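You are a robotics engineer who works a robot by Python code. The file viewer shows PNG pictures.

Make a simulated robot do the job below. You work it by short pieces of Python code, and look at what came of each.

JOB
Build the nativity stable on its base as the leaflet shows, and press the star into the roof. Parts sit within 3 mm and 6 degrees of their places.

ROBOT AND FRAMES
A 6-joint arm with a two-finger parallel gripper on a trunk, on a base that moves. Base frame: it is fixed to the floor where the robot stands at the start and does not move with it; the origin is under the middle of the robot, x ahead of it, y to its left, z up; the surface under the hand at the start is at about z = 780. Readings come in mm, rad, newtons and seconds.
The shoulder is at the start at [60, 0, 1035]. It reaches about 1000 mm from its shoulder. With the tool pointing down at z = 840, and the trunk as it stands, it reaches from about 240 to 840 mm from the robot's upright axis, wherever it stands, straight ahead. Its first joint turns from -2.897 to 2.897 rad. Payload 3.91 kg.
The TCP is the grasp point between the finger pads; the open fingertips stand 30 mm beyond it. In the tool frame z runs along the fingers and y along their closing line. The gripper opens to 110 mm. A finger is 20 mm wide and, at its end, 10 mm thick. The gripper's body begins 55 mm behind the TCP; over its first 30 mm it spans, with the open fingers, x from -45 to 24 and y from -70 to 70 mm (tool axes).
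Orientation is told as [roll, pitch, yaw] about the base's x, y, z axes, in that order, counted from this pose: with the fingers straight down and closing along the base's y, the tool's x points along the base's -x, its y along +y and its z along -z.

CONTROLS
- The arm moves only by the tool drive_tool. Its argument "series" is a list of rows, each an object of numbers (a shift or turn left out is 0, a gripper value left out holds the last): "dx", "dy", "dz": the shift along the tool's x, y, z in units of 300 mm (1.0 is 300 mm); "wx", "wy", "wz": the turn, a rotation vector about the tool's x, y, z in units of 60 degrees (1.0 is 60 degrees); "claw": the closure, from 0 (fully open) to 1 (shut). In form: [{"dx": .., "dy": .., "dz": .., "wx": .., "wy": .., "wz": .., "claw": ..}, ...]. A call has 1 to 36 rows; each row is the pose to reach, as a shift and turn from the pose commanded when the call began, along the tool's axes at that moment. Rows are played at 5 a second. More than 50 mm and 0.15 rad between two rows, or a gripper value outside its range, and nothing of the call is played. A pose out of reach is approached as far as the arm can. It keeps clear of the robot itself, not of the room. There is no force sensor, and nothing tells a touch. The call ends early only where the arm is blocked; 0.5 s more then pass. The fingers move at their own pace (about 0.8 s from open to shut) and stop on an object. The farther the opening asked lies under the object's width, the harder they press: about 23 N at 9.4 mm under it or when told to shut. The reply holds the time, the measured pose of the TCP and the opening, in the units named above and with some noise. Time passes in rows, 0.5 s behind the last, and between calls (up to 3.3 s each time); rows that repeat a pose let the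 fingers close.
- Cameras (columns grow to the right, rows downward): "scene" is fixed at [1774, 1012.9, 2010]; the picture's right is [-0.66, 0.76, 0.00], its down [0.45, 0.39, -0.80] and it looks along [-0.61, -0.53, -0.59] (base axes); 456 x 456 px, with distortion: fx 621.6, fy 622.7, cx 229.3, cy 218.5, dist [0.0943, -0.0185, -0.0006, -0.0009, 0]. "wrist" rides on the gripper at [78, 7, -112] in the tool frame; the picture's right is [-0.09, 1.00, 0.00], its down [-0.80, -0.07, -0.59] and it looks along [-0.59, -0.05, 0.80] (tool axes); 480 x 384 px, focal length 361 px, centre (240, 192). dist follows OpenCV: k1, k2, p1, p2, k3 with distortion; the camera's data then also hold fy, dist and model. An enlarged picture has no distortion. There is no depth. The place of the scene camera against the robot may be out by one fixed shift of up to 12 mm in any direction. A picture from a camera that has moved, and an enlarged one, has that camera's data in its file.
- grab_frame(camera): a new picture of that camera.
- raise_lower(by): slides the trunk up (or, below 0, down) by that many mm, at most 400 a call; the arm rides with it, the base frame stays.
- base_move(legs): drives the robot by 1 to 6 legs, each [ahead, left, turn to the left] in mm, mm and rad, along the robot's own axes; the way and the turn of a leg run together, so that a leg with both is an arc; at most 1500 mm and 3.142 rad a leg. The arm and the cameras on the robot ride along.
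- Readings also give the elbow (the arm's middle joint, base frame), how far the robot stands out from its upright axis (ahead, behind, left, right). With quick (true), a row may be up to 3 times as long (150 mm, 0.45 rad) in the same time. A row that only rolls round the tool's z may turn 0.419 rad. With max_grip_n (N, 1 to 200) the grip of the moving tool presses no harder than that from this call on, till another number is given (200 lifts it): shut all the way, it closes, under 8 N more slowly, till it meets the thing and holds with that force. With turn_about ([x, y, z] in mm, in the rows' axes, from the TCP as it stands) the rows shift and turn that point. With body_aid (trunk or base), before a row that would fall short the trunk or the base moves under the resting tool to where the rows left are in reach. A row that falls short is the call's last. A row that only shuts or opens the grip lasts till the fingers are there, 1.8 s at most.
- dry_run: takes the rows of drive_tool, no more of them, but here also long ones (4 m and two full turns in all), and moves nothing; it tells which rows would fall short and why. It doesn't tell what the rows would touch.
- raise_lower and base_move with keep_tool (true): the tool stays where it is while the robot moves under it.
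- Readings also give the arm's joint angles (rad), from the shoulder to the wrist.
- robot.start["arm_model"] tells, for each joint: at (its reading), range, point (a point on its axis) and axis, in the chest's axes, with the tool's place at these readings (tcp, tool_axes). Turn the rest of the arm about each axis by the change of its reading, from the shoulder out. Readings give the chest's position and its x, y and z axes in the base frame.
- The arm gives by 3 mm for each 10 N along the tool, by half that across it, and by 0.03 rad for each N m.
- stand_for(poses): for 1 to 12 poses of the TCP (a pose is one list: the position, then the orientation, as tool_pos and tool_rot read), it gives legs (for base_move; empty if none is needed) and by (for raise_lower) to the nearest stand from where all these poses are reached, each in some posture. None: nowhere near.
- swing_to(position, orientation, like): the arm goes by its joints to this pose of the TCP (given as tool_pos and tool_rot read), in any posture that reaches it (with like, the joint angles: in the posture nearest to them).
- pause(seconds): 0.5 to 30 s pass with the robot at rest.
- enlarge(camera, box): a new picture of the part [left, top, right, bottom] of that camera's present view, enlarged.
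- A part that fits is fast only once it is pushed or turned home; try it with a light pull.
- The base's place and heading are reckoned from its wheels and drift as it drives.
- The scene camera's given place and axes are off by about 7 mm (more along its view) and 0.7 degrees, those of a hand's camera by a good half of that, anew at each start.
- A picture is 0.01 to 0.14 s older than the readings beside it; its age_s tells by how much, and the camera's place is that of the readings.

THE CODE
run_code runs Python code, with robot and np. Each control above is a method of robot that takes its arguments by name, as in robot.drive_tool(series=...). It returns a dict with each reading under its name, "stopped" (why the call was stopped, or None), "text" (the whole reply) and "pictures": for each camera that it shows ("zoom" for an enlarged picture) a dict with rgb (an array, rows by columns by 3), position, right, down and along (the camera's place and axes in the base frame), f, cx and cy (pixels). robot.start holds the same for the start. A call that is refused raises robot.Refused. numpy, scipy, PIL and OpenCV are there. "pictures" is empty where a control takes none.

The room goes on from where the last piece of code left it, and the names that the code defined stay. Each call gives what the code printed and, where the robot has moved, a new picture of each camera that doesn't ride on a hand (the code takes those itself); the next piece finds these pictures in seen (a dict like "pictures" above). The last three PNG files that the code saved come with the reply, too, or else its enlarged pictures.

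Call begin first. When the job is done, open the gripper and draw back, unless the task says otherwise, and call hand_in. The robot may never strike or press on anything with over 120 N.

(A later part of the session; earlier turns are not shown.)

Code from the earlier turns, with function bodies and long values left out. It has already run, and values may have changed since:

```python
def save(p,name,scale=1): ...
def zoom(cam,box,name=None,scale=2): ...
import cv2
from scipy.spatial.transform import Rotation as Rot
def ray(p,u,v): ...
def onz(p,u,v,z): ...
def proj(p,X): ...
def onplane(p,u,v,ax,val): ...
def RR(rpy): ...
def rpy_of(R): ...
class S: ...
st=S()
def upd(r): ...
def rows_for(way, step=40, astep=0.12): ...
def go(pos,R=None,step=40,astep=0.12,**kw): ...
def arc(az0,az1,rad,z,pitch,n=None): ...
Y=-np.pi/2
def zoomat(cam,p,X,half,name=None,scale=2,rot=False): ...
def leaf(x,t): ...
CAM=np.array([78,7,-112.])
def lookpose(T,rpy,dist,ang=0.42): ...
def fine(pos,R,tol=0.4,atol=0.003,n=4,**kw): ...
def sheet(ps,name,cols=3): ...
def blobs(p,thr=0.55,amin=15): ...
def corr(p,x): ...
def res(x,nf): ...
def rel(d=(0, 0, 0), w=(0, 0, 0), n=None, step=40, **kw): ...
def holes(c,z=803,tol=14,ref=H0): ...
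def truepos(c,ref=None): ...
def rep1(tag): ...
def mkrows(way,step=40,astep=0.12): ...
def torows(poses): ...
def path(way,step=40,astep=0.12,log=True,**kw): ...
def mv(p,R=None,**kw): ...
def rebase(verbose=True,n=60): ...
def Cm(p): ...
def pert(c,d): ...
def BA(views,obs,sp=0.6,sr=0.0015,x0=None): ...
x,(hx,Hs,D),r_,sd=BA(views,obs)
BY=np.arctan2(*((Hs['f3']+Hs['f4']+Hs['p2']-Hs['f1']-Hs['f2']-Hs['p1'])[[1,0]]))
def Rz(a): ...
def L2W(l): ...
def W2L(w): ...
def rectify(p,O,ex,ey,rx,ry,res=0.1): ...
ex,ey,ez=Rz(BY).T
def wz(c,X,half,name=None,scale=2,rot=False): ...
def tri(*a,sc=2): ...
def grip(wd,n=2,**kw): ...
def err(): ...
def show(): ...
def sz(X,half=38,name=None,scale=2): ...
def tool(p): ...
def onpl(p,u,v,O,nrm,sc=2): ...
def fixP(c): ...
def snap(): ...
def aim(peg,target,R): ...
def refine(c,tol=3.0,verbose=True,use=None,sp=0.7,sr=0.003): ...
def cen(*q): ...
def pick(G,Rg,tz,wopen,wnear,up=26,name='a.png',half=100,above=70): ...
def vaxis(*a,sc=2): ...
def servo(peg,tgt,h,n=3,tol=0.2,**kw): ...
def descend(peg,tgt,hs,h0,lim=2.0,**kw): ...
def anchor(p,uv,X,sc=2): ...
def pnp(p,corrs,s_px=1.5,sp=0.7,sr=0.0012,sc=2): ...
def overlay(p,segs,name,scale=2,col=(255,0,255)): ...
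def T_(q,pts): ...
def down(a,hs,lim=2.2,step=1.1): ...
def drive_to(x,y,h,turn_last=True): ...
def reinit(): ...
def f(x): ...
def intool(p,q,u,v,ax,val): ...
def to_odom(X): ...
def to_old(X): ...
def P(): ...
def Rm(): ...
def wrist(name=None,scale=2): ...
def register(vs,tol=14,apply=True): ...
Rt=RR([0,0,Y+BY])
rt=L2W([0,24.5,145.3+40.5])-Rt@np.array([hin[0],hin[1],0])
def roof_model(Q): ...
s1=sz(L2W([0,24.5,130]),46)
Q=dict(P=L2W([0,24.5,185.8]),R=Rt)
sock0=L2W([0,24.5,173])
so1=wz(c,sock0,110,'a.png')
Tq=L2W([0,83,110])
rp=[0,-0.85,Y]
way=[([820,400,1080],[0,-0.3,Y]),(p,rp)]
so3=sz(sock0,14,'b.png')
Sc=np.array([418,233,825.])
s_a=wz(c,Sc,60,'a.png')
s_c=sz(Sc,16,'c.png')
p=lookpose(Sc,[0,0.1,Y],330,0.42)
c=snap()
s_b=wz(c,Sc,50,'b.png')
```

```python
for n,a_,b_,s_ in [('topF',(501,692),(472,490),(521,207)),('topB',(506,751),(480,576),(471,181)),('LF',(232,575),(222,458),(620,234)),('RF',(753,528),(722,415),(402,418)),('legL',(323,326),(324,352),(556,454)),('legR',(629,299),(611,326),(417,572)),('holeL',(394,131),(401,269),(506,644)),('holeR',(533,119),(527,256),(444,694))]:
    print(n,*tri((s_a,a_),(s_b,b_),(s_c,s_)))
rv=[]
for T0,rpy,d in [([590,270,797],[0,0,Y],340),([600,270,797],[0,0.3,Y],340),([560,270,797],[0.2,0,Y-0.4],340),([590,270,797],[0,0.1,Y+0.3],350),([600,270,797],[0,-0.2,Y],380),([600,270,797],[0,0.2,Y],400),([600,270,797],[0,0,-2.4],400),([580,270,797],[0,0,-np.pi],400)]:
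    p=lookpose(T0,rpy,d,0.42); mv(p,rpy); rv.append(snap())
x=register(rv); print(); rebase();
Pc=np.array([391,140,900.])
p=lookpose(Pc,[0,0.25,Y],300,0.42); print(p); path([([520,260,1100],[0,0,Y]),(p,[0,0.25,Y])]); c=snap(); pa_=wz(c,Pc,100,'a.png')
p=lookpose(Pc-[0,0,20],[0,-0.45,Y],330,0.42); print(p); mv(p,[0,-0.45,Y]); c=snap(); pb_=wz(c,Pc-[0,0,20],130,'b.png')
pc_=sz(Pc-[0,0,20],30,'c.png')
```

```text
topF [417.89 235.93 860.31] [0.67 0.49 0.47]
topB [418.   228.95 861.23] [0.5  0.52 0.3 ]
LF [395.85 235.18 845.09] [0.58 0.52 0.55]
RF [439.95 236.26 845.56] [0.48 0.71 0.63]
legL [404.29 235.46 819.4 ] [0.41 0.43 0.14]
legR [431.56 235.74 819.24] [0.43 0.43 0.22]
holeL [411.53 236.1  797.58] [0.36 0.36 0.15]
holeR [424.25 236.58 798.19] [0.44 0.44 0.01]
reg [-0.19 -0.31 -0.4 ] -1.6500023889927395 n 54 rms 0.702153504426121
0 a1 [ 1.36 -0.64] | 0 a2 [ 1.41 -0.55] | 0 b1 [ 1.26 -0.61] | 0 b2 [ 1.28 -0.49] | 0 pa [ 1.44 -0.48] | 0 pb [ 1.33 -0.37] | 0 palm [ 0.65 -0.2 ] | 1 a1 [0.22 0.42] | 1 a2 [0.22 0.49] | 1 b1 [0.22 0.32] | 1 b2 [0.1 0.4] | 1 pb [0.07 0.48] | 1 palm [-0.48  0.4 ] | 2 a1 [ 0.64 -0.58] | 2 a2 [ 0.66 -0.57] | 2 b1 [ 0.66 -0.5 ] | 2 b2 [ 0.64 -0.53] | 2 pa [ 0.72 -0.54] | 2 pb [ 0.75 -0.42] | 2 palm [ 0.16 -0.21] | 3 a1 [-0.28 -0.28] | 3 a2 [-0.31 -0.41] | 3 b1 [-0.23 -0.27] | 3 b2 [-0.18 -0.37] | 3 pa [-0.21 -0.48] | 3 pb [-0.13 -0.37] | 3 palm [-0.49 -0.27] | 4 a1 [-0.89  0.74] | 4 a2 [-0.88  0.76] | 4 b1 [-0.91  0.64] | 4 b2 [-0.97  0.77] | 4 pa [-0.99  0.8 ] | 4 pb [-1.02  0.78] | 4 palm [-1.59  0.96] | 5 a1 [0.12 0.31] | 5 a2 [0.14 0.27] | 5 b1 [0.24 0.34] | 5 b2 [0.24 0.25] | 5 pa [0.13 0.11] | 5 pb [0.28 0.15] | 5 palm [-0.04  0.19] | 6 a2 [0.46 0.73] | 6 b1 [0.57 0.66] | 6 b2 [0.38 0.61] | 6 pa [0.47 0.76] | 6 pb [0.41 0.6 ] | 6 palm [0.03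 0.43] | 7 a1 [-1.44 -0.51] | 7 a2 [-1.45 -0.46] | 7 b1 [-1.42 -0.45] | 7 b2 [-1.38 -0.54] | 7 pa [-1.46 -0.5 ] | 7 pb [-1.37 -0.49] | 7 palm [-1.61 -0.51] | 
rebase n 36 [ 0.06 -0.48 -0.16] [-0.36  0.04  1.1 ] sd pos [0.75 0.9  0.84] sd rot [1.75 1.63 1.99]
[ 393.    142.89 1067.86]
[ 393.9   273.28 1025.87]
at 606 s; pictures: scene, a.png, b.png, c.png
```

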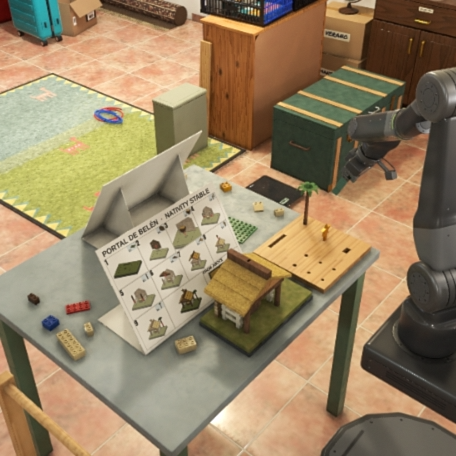

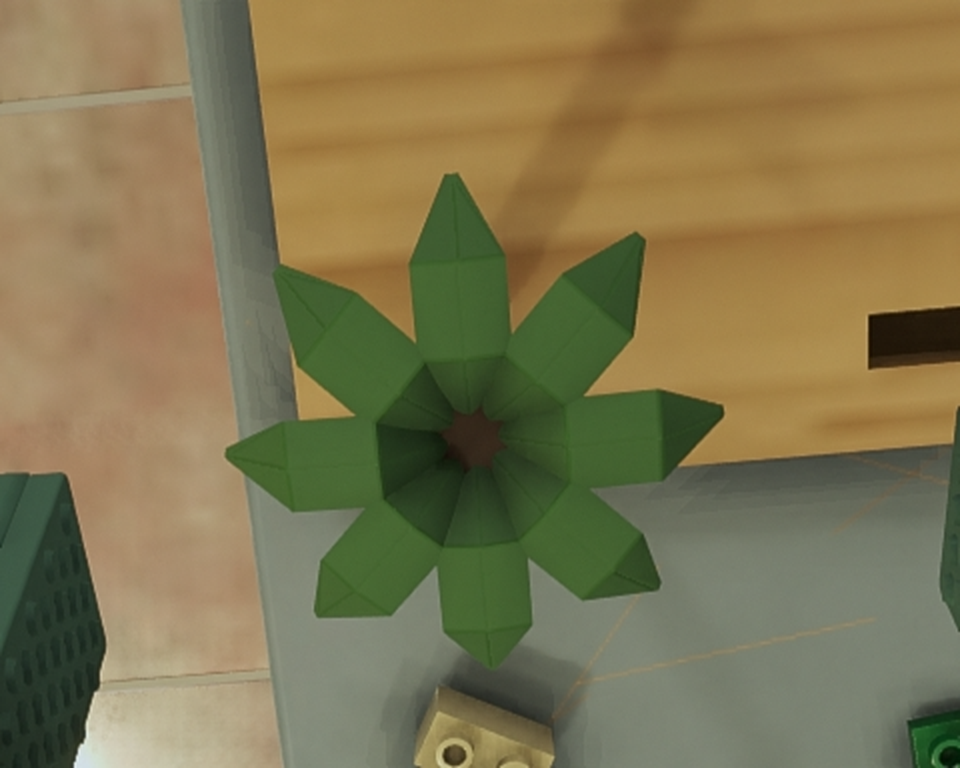

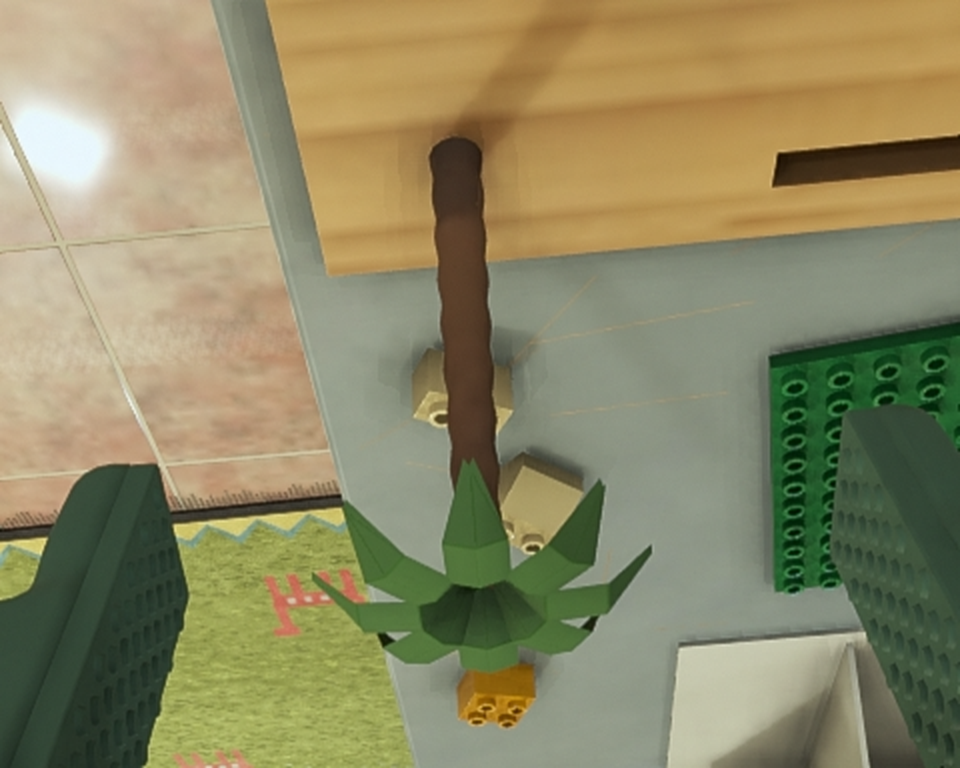

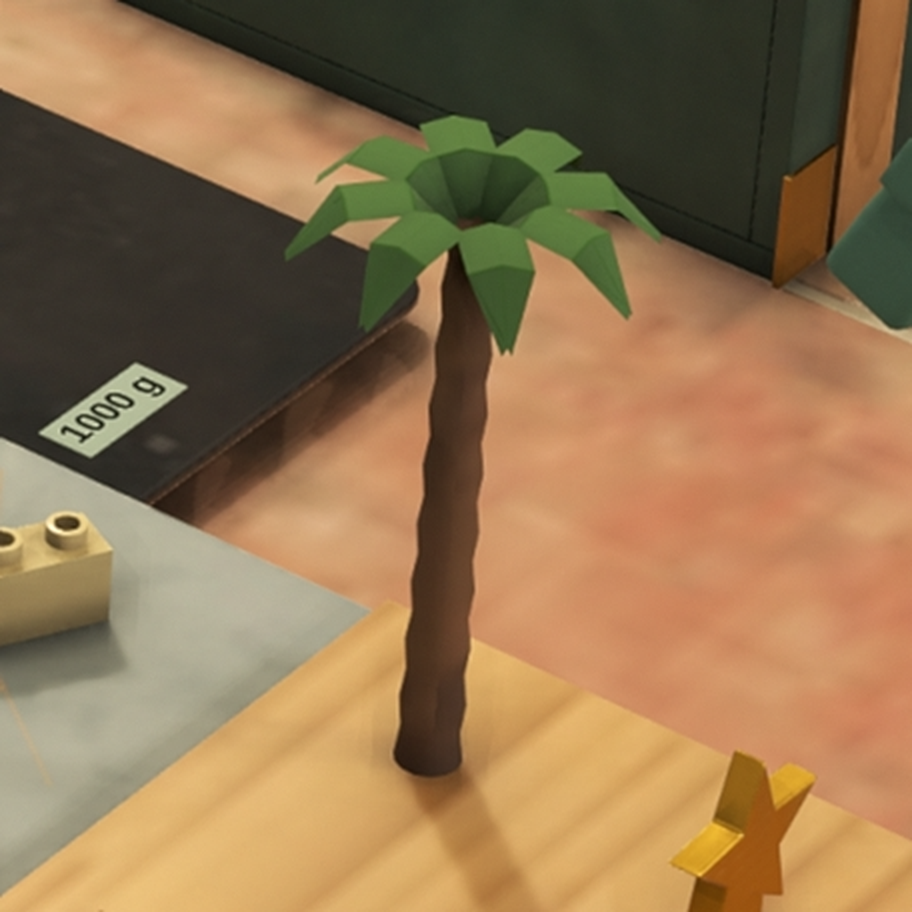

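```python
PL={}
for n,a_,b_,s_ in [('+y',(452,174),(471,460),(628,317)),('+x',(724,411),(652,546),(365,330)),('+x+y',(641,236),(602,482),(507,353)),('-x+y',(277,268),(344,502),(661,238)),('knee+y',(456,259),(476,546),(604,232))]:
    X,e=tri((pa_,a_),(pb_,b_),(pc_,s_)); PL[n]=X; print(n,X,e)
print('-x',*tri((pa_,(226,454)),(pb_,(313,575))),'rim+y',*tri((pa_,(465,358)),(pb_,(479,584))))
print('foot',*tri((pb_,(456,157)),(pc_,(428,755))),'crown centre',onz(pa_,474/2,438/2,938))
for v,ub,uc,vc in [(250,461,436,650),(400,471,452,500),(480,474,463,340)]: print('axis',vaxis((pb_,(ub,v)),(pc_,(uc,vc))))
print('trunk dia',[np.linalg.norm(onpl(pc_,a_,v,[390,139,0],np.array([0.84,0.54,0]))-onpl(pc_,b_,v,[390,139,0],np.array([0.84,0.54,0]))) for a_,b_,v in [(394,462,755),(411,473,575),(435,492,345)]])
```

```text
+y [388.86 176.04 928.85] [0.46 0.64 0.48]
+x [427.97 138.17 928.82] [0.47 0.65 0.3 ]
+x+y [416.01 165.13 929.05] [0.63 0.87 0.39]
-x+y [361.34 164.89 929.27] [0.44 0.56 0.19]
knee+y [388.29 166.85 944.6 ] [1.03 0.46 0.79]
-x [350.22 137.54 929.86] [0.44 0.44] rim+y [388.61 152.07 944.25] [0.64 0.64]
foot [388.44 136.51 797.9 ] [0.1 0.1] crown centre [389.65 138.94 938.  ]
axis [388.25 136.08]
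axis [388.45 136.99]
axis [387.97 136.03]
trunk dia [np.float64(14.43712702730469), np.float64(12.97673566160752), np.float64(11.716756485803293)]
at 606 s; pictures: none, as the robot has not moved
```

```python
SG=np.array([418.2,232.3,838.]); Rg=RR([0,-0.45,-np.pi+BY]); pg=SG-Rg[:,2]*18; print(pg)
grip(26,n=1)
way=[([500,270,1040],[0,-0.3,-2.3]),(pg-Rg[:,2]*130,Rg),(pg-Rg[:,2]*55,Rg,20)]
print(robot.dry_run(series=torows(mkrows(way+[(pg,Rg)])))['text']); path(way); show()
c=snap(); save(c,'a.png',2); print('star top in picture',proj(c,[[417.9,232.4,861],[440,232.6,845.3]])*2)
sz([430,200,890],40,'b.png');
```

```text
[426.03 232.39 854.21]
every row is in reach
cmd [449.95 232.67 903.73] err [ 0.99  0.1  -2.42] roterr [ 0.01 -1.   -0.47] w 26.0 j [0.122, 0.731, 0.0, 1.806, -0.742, 0.691, 2.056]
star top in picture [[511.26 301.19]
 [504.42 195.96]]
at 611 s; pictures: scene, a.png, b.png
```

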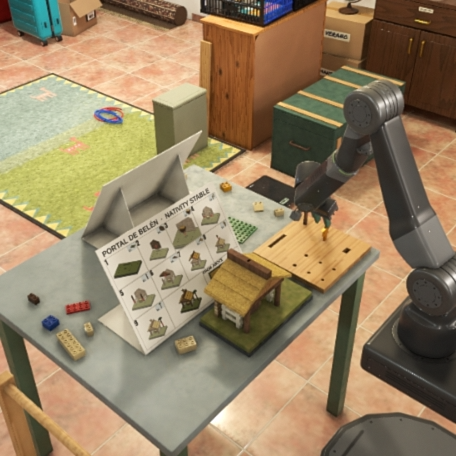

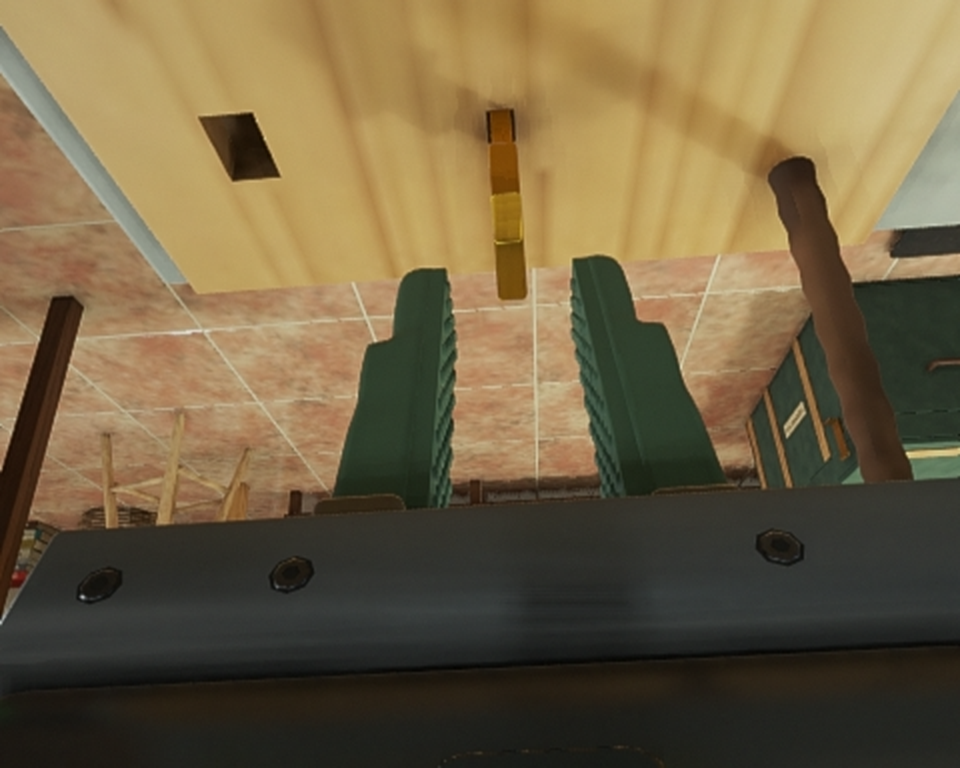

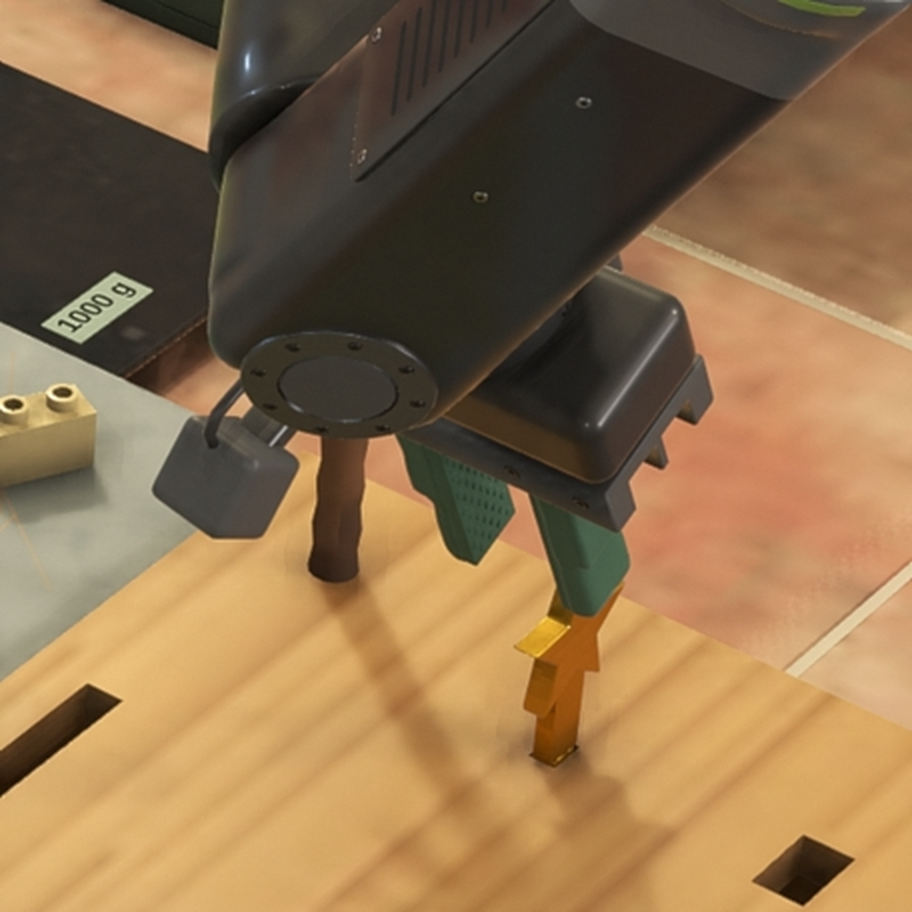

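```python
mv(pg+[0,-0.2,0],step=7); show(); print(grip(12)); print(grip(0,n=4)); show(); c=snap(); sg=wz(c,SG-[0,0,12],90,'a.png')
mv(st.cp+[0,0,18],step=3); show(); mv(st.cp+[25,0,25],step=8)
sock=L2W([0,24.2,172.3]); pt=pg+(sock-np.array([417.9,232.4,797.4])); print(pt)
way=[([520,260,980],None),([640,270,1100],None),([pt[0],pt[1],1100],None),(pt+[0,0,24],None,10)]
print(robot.dry_run(series=torows(mkrows(way,30)))['text']); path(way,step=30); show()
c=snap(); fz=wz(c,sock+[0,0,22],70,'b.png'); s1=sz(sock+[0,0,25],18,'c.png')
```

```text
cmd [426.03 232.19 854.21] err [-0.02  1.21 -0.8 ] roterr [ 0.01 -1.   -0.47] w 26.0 j [0.188, 0.843, 0.0, 1.815, -0.887, 0.583, 2.166]
12.2
7.6
cmd [426.03 232.19 854.21] err [ 0.99  0.94 -0.5 ] roterr [ 1.84 -2.98 -1.34] w 7.6 j [0.187, 0.843, 0.0, 1.815, -0.883, 0.585, 2.162]
cmd [426.03 232.19 872.21] err [ 0.38  1.22 -0.3 ] roterr [ 1.84 -2.98 -1.34] w 7.6 j [0.183, 0.803, 0.0, 1.808, -0.829, 0.616, 2.101]
[ 825.19  252.07 1034.61]
every row is in reach
cmd [ 825.19  252.07 1058.61] err [0.28 0.75 1.  ] roterr [ 1.81 -0.98 -0.34] w 7.6 j [-0.688, 0.569, 0.0, 1.443, -0.342, 1.436, 2.363]
at 625 s; pictures: scene, a.png, b.png, c.png
```

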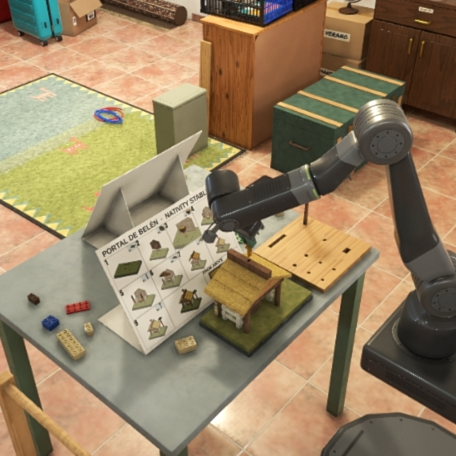

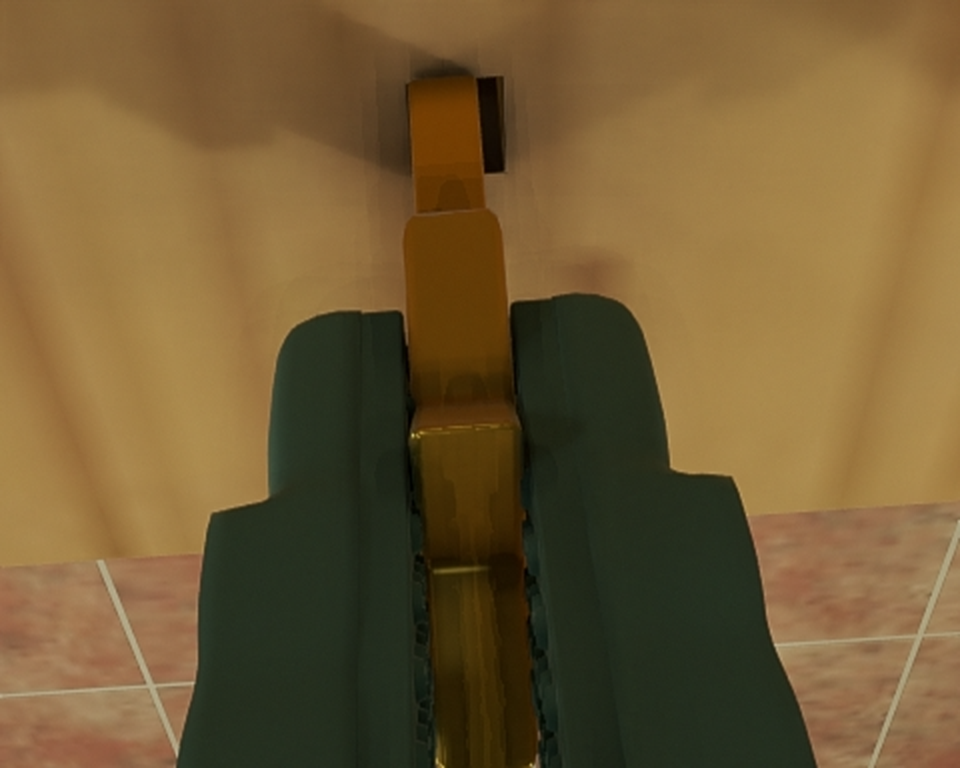

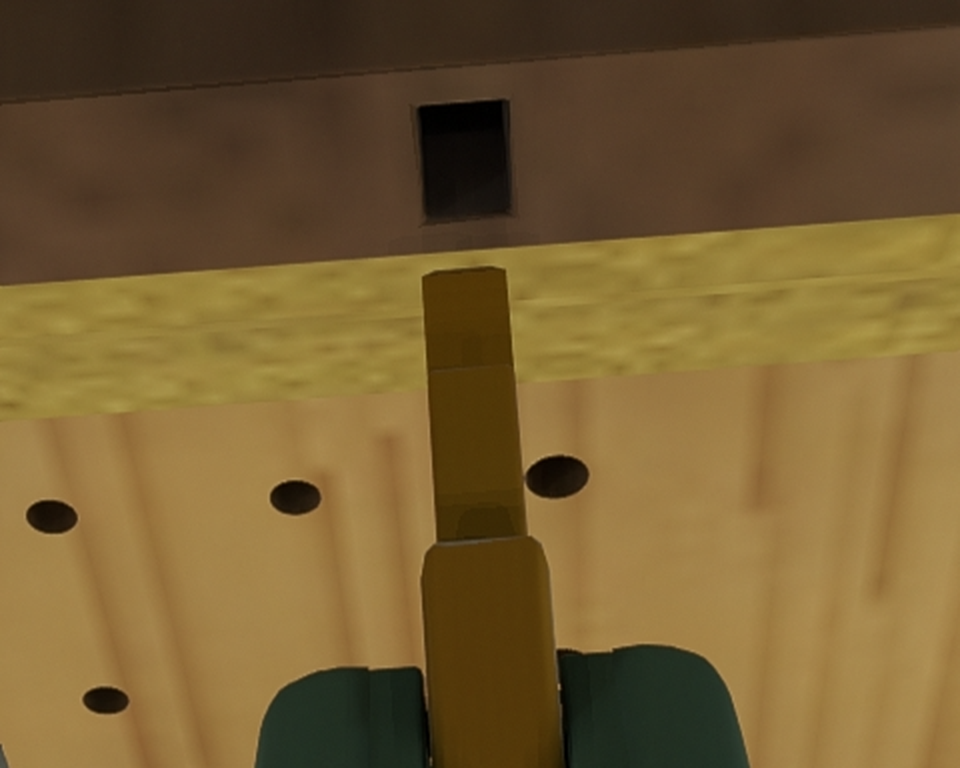

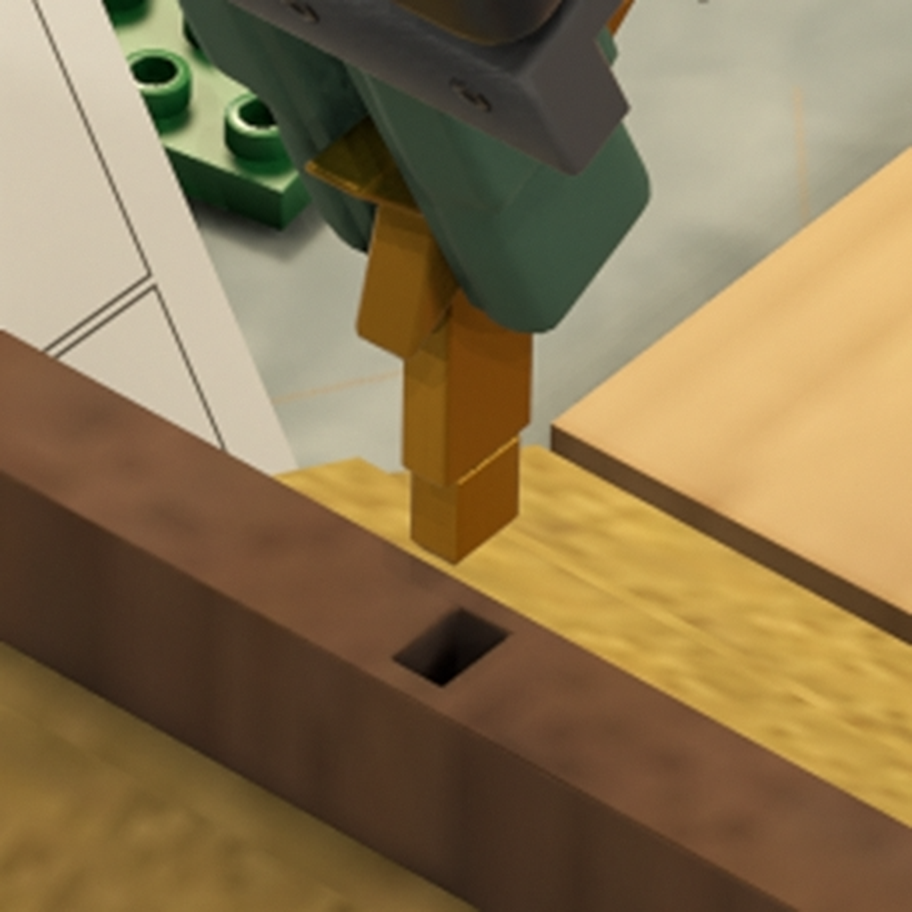

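```python
K=[]
for a_,b_ in [((411,101),(442,687)),((513,95),(392,659)),((419,227),(512,633)),((519,219),(463,605))]:
    X,e=tri((fz,a_),(s1,b_)); K.append(X); print('sock',W2L(X),e)
sk=np.mean(K,0); print(W2L(sk))
Q_=[]
for a_,b_ in [((422,277),(456,565)),((507,270),(411,540)),((428,371),(446,488)),((514,365),(403,466)),((437,543),(409,359)),((533,535),(357,331))]:
    X,e=tri((fz,a_),(s1,b_)); Q_.append(X); print('star',W2L(X),e)
far=onpl(s1,518,516,Q_[0],ey); far2=onpl(s1,529,425,Q_[2],ey); print('far corners',W2L(far),W2L(far2))
pc=(Q_[0]+Q_[1])/2+(far-Q_[0])/2; print('peg centre',W2L(pc),'offset',sk-pc)
```

```text
sock [  5.78  28.02 171.88] [0.03 0.03]
sock [  4.61  20.58 170.78] [0.01 0.01]
sock [ -5.4   28.21 172.25] [0.23 0.23]
sock [ -7.02  20.5  170.66] [0.17 0.17]
[ -0.51  24.33 171.39]
star [  3.68  28.   186.83] [0.25 0.25]
star [  3.49  21.99 186.69] [0.21 0.21]
star [  5.55  27.91 197.74] [0.07 0.07]
star [  5.14  22.07 197.32] [0.16 0.16]
star [ 11.75  27.82 217.99] [0.01 0.01]
star [ 12.69  21.88 218.89] [0.1 0.1]
far corners [ -6.04  28.   186.8 ] [ -7.6   27.91 197.6 ]
peg centre [ -1.28  25.   186.75] offset [  0.78  -0.66 -15.36]
at 625 s; pictures: none, as the robot has not moved
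```

```python
sock=L2W([0,24.5,172.3])
fa=anchor(fz,cen((411,101),(513,95),(419,227),(519,219)),sock); s1a=anchor(s1,cen((442,687),(392,659),(512,633),(463,605)),sock)
xy=vaxis((fa,(464.7,273.5)),(s1a,(464.5,528))); Xp=onpl(s1a,464.5,528,np.r_[xy,0],ex); print(W2L(Xp),sock-Xp)
mv(st.cp+(sock+[0,0,4.5]-Xp),step=3); show()
c=snap(); fz=wz(c,sock+[0,0,14],50,'b.png'); s1=sz(sock+[0,0,12],12,'c.png')
```

```text
anchor shift [-0.35  0.15  0.  ]
anchor shift [-0.47 -0.56  0.  ]
[ -0.81  25.13 187.58] [  0.82  -0.62 -15.28]
cmd [ 826.01  251.45 1047.83] err [ 1.56  1.44 -0.02] roterr [ 1.81 -0.98 -0.34] w 7.6 j [-0.688, 0.583, 0.0, 1.456, -0.344, 1.412, 2.372]
at 626 s; pictures: scene, b.png, c.png
```

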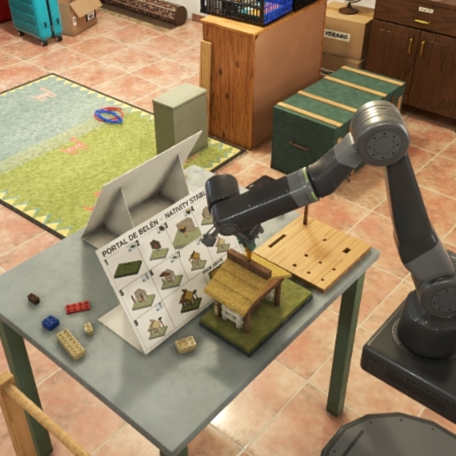

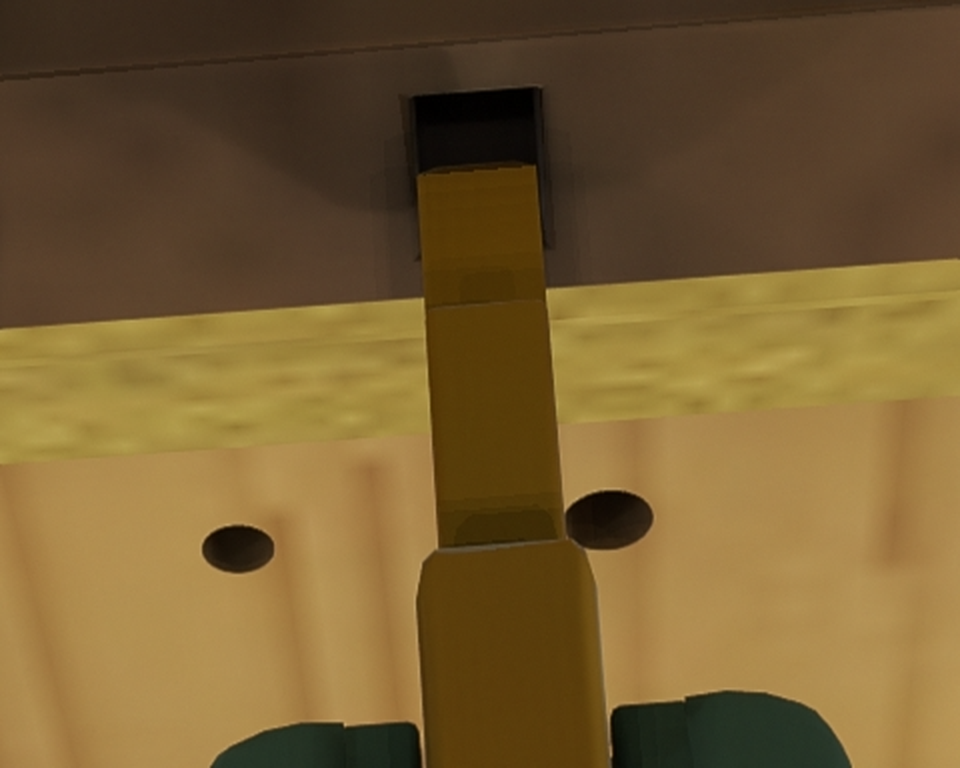

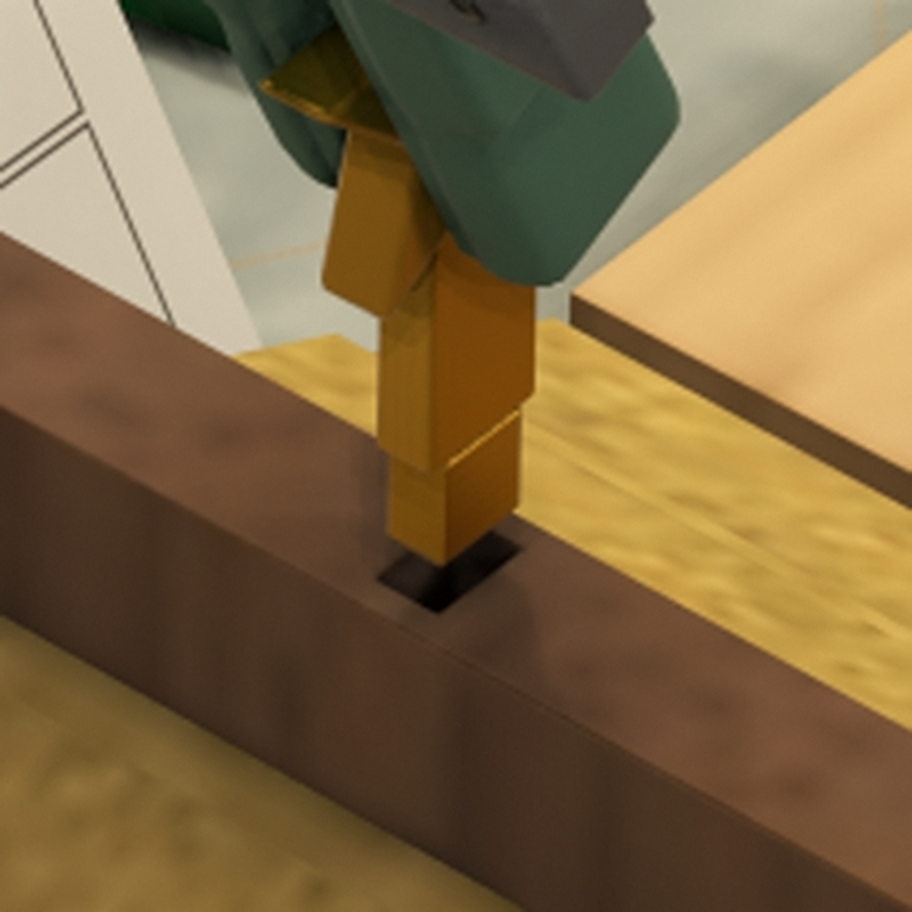

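```python
a=st.cp+[0.15,-0.05,-15.3]
h=down(a,[12,10,8,6,4,2,0,-2],lim=2.6)
c=snap(); fz=wz(c,sock+[0,0,14],50,'b.png'); s1=sz(sock+[0,0,12],12,'c.png')
```

```text
h 12 lag [ 0.08  0.16 -0.38] rot [ 1.81 -0.98 -0.34] w 7.6
  h 10 lag [ 0.38 -0.34 -0.71] rot [2.7  0.04 1.23] w 7.6
  h 8 lag [ 0.38 -0.32  0.28] rot [ 1.82 -1.98 -1.34] w 7.6
  h 6 lag [ 1.47 -0.67 -0.44] rot [ 1.82 -1.98 -1.34] w 7.6
  h 4 lag [ 0.31 -0.84 -0.75] rot [ 1.82 -1.98 -1.34] w 7.6
  h 2 lag [0.23 1.22 0.49] rot [ 1.82 -1.98 -1.34] w 7.6
  h 0 lag [ 1.19  0.06 -0.17] rot [ 1.81 -0.98 -0.34] w 7.6
  h -2 lag [0.62 0.4  1.78] rot [-1.77 -3.02 -0.6 ] w 7.6
at 632 s; pictures: scene, b.png, c.png
```

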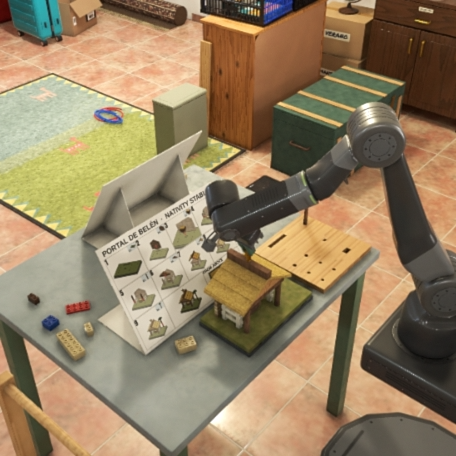

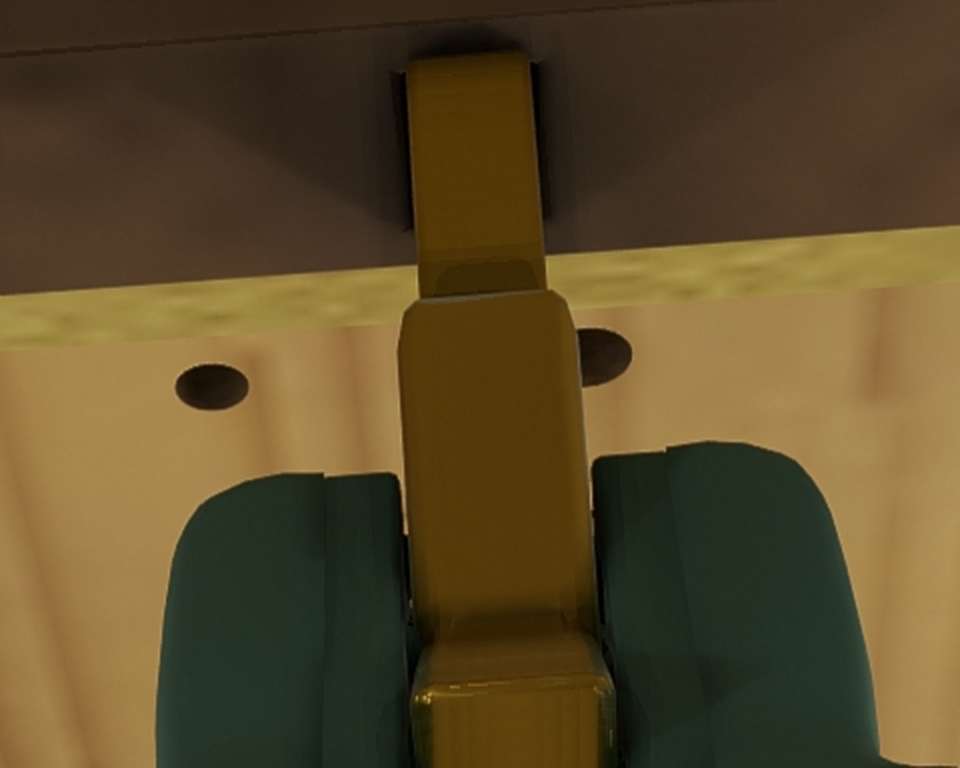

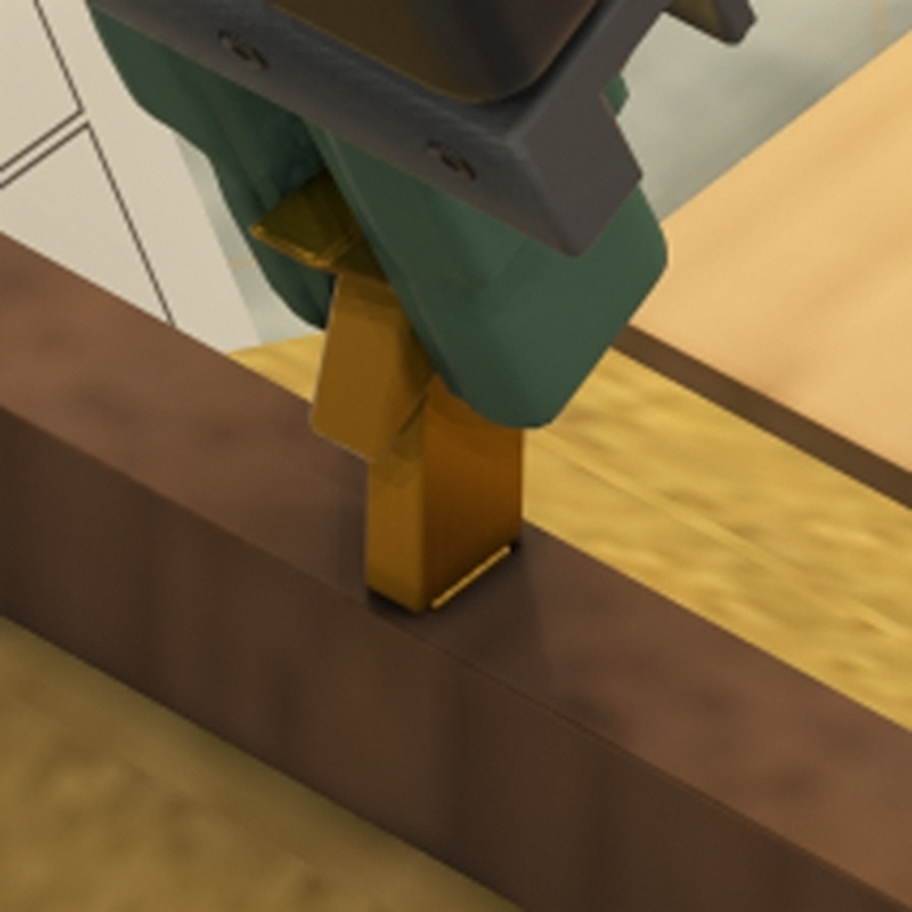

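```python
BOX=[200,50,300,130]
def ridge_track():
    z=zoom('wrist',BOX); return z['rgb']
print(proj(c,sock)); 
def edges(im):
    g=im.astype(float); y=g[...,0]+g[...,1]
    col=y[:,60:110].mean(1); d=np.diff(cv2.GaussianBlur(col[:,None],(0,0),1.5)[:,0]); 
    i=int(np.argmax(d[40:260]))+40; w=np.clip(d[i-5:i+6],0,None); return float((w*np.arange(i-5,i+6)).sum()/w.sum())
ims=[ridge_track()]; print('edge',edges(ims[-1]))
for h in (-4,-6,-8):
    mv(a+[0.2*h,0,h],step=1.0); c=snap(); ims.append(ridge_track()); print(h,'lag',(c['P']+P())/2-st.cp,'edge',edges(ims[-1]),Rot.from_matrix(Rm()@st.cR.T).as_rotvec()*1000,st.r['gripper_width'])
s1=sz(sock+[0,0,12],12,'c.png')
mv(a+[0,0,-1],step=1.5); ims.append(ridge_track()); print('eased',edges(ims[-1]))
sheet(ims,'a.png')
```

```text
[[251.12  99.57]]
edge 182.0894838053092
-4 lag [1.29 0.43 3.8 ] edge 182.08265805269747 [-1.77 -3.02  1.4 ] 7.6
-6 lag [1.71 0.59 5.73] edge 182.40650705469758 [-2.67 -3.03  1.83] 7.6
-8 lag [2.11 0.6  7.67] edge 182.33929392721998 [-2.67 -3.03  1.83] 7.6
eased 182.13711055583897
at 636 s; pictures: scene, c.png, a.png
```

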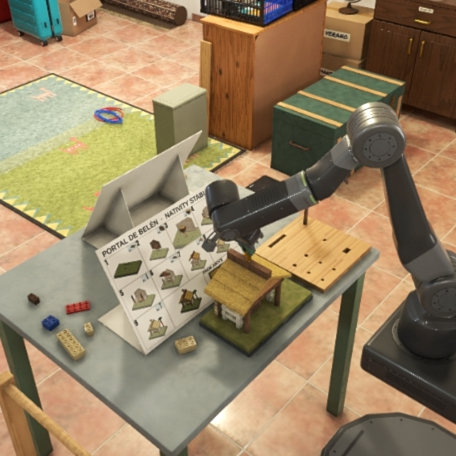

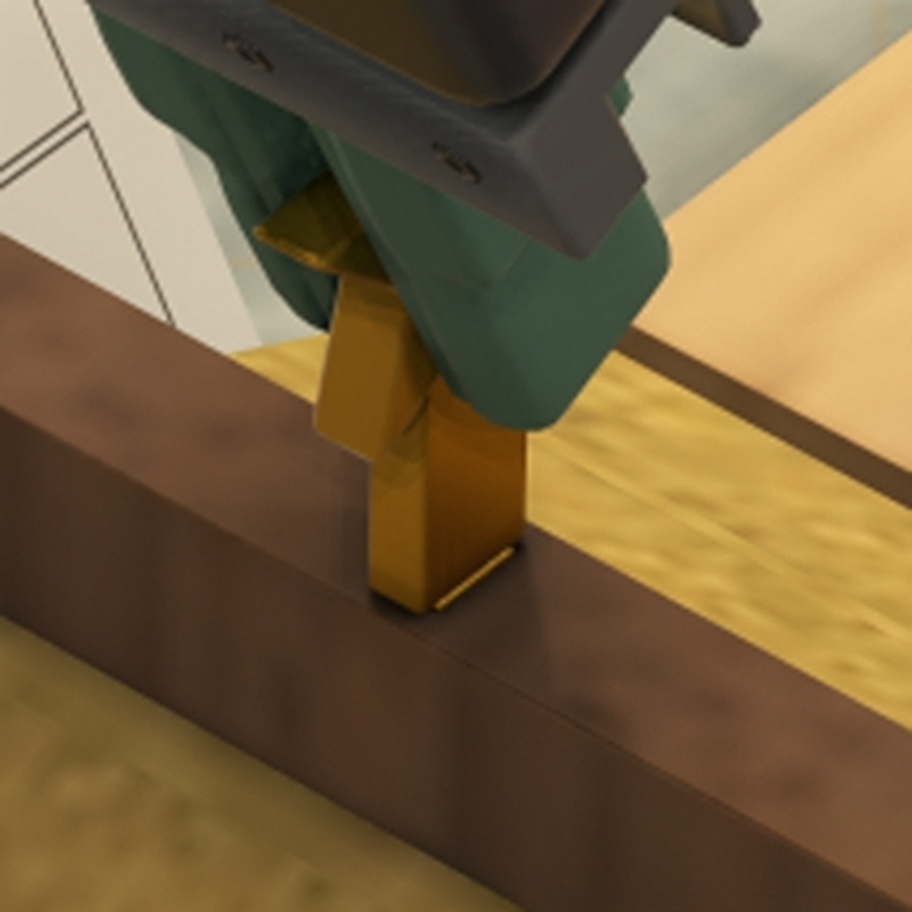

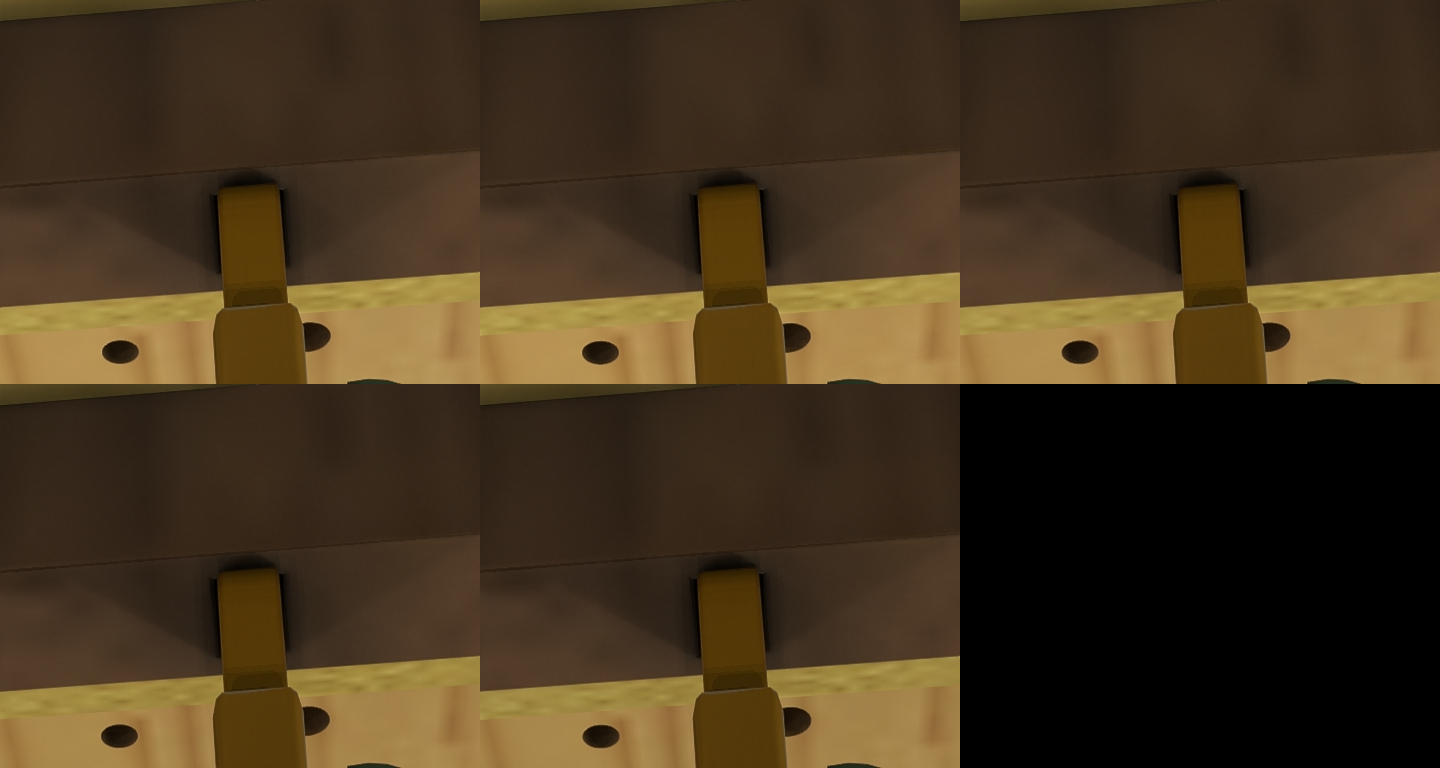

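```python
sA=sz(L2W([0,60,150]),25)
for h in (0.5,2.0):
    mv(a+[0,0,h],step=0.8); im=ridge_track(); c=snap(); print(h,'edge',edges(im),'lag',(c['P']+P())/2-st.cp)
sB=sz(L2W([0,60,150]),25)
def shift(p,q,box):
    l,t,r_,b=box; g1=p['rgb'][t:b,l:r_].mean(2).astype(np.float32); g2=q['rgb'][t:b,l:r_].mean(2).astype(np.float32)
    W=np.eye(2,3,dtype=np.float32); cc,W=cv2.findTransformECC(g1,g2,W,cv2.MOTION_TRANSLATION,(3,100,1e-6),None,3); return W[:,2].round(2),round(cc,3)
print('roof shift px (0.26 mm/px)',shift(sA,sB,(20,200,200,380)))
for h in (0,-3,-6):
    mv(a+[0.2*min(h,0),0,h],step=1.0); print(h,'edge',edges(ridge_track()))
mv(a+[0,0,-0.6],step=1.5); sC=sz(L2W([0,60,150]),25); print('roof shift back',shift(sA,sC,(20,200,200,380)))
sheet([sA,sB,sC],'a.png')
```

```text
0.5 edge 182.15123729232764 lag [ 0.69 -0.6   0.43]
2.0 edge 182.04736548060623 lag [ 0.21 -0.54  0.16]
roof shift px (0.26 mm/px) (array([ 0.92, -4.46], dtype=float32), 0.984)
0 edge 182.15527343669336
-3 edge 181.95533137732522
-6 edge 182.34878242585575
roof shift back (array([-1.08, -1.12], dtype=float32), 0.997)
at 640 s; pictures: scene, a.png
```

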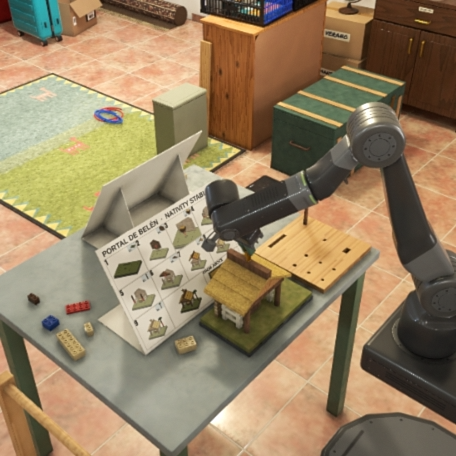

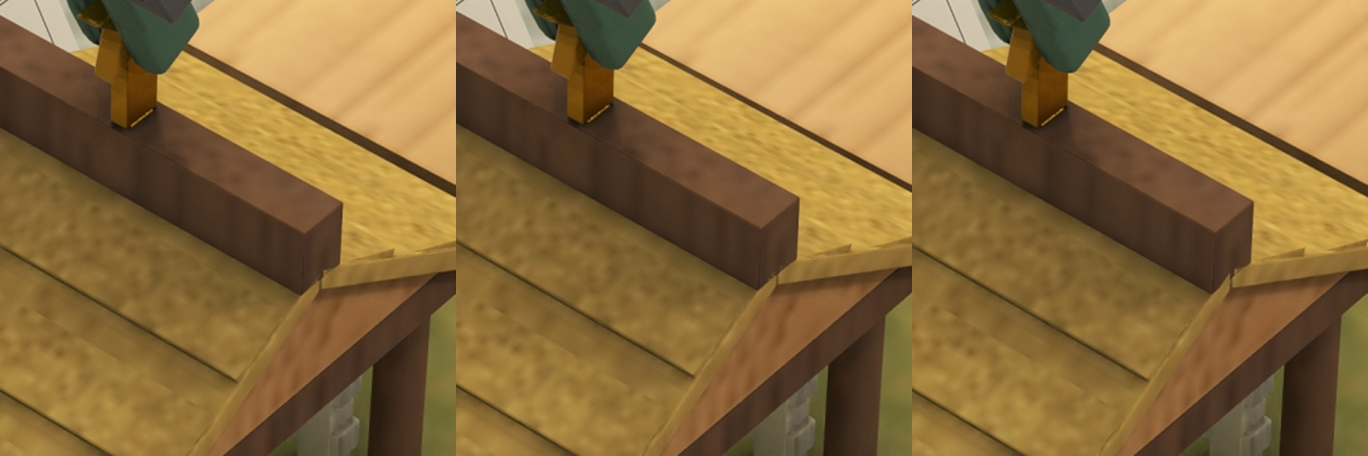

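```python
print(grip(26)); mv(st.cp-Rg[:,2]*50+[0,0,10],step=10); mv([800,290,1160]); mv([640,320,1130],[0,0,Y])
sD=sz(L2W([0,60,150]),25); print('roof shift',shift(sA,sD,(20,200,200,380))); sz(L2W([-10,30,110]),55,'a.png')
Rp=RR([0,-1.047,-np.pi/4]); PG=np.array([388.4,136.8,797.4+42]); pg=PG-Rp[:,2]*20
ph=Hs['palm'].copy(); pt=pg+(ph-np.array([388.4,136.8,797.4])); print(pg,pt)
back=np.array([-0.707,0.707,0])
way=[([480,320,1080],[0,-0.3,-1.2]),(pg+back*80+[0,0,150],Rp),(pg+back*80+[0,0,20],Rp),(pg,Rp),(pg+[0,0,70],Rp)]
ps=mkrows(way,60,0.2); print(len(ps),robot.dry_run(series=torows(ps))['text'])
ps=mkrows(way+[(pt+[0,0,70],Rp),(pt,Rp),(pt+back*70+[0,0,20],Rp)],70,0.25); print(len(ps),robot.dry_run(series=torows(ps))['text'])
```

```text
26.5
roof shift (array([0.88, 0.55], dtype=float32), 0.997)
[376.15 149.05 849.4 ] [660.38 237.44 857.56]
15 every row is in reach
20 every row is in reach
at 647 s; pictures: scene, a.png
```

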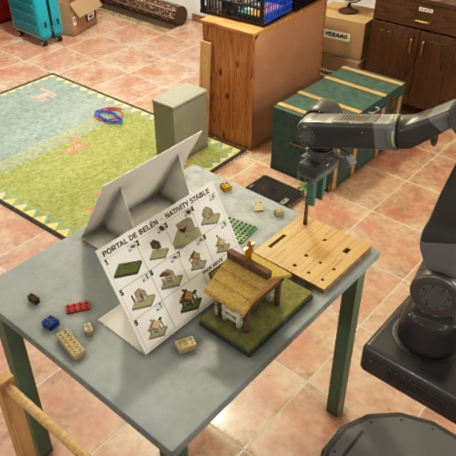

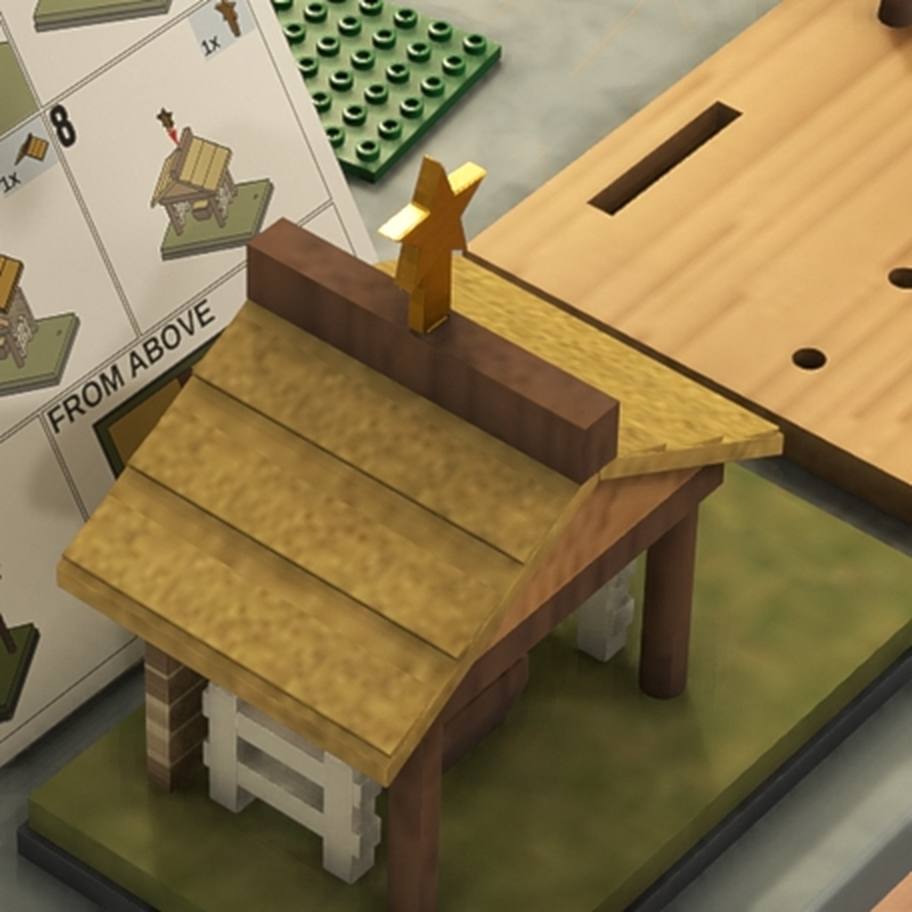

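```python
grip(34,n=1)
path([([480,320,1080],[0,-0.3,-1.2]),(pg+back*80+[0,0,150],Rp)],step=30,astep=0.1); show()
mv(pg+back*70+[0,0,10],step=20); show()
c=snap(); save(c,'a.png',2); print(proj(c,[[388.4,136.8,797.4],[388.4,136.8,840]])*2)
sz([340,190,870],45,'b.png');
```

```text
cmd [319.59 205.61 999.4 ] err [-2.72  0.98  0.  ] roterr [1.42 0.   3.95] w 34.5 j [0.866, 0.834, 0.0, 1.204, 1.068, 1.393, -2.012]
cmd [326.66 198.54 859.4 ] err [0.67 0.71 0.2 ] roterr [ 0.7  -2.12  1.68] w 34.5 j [0.853, 1.079, 0.0, 1.206, 1.129, 1.272, -2.232]
[[498.69 145.86]
 [508.42 287.17]]
at 655 s; pictures: scene, a.png, b.png
```

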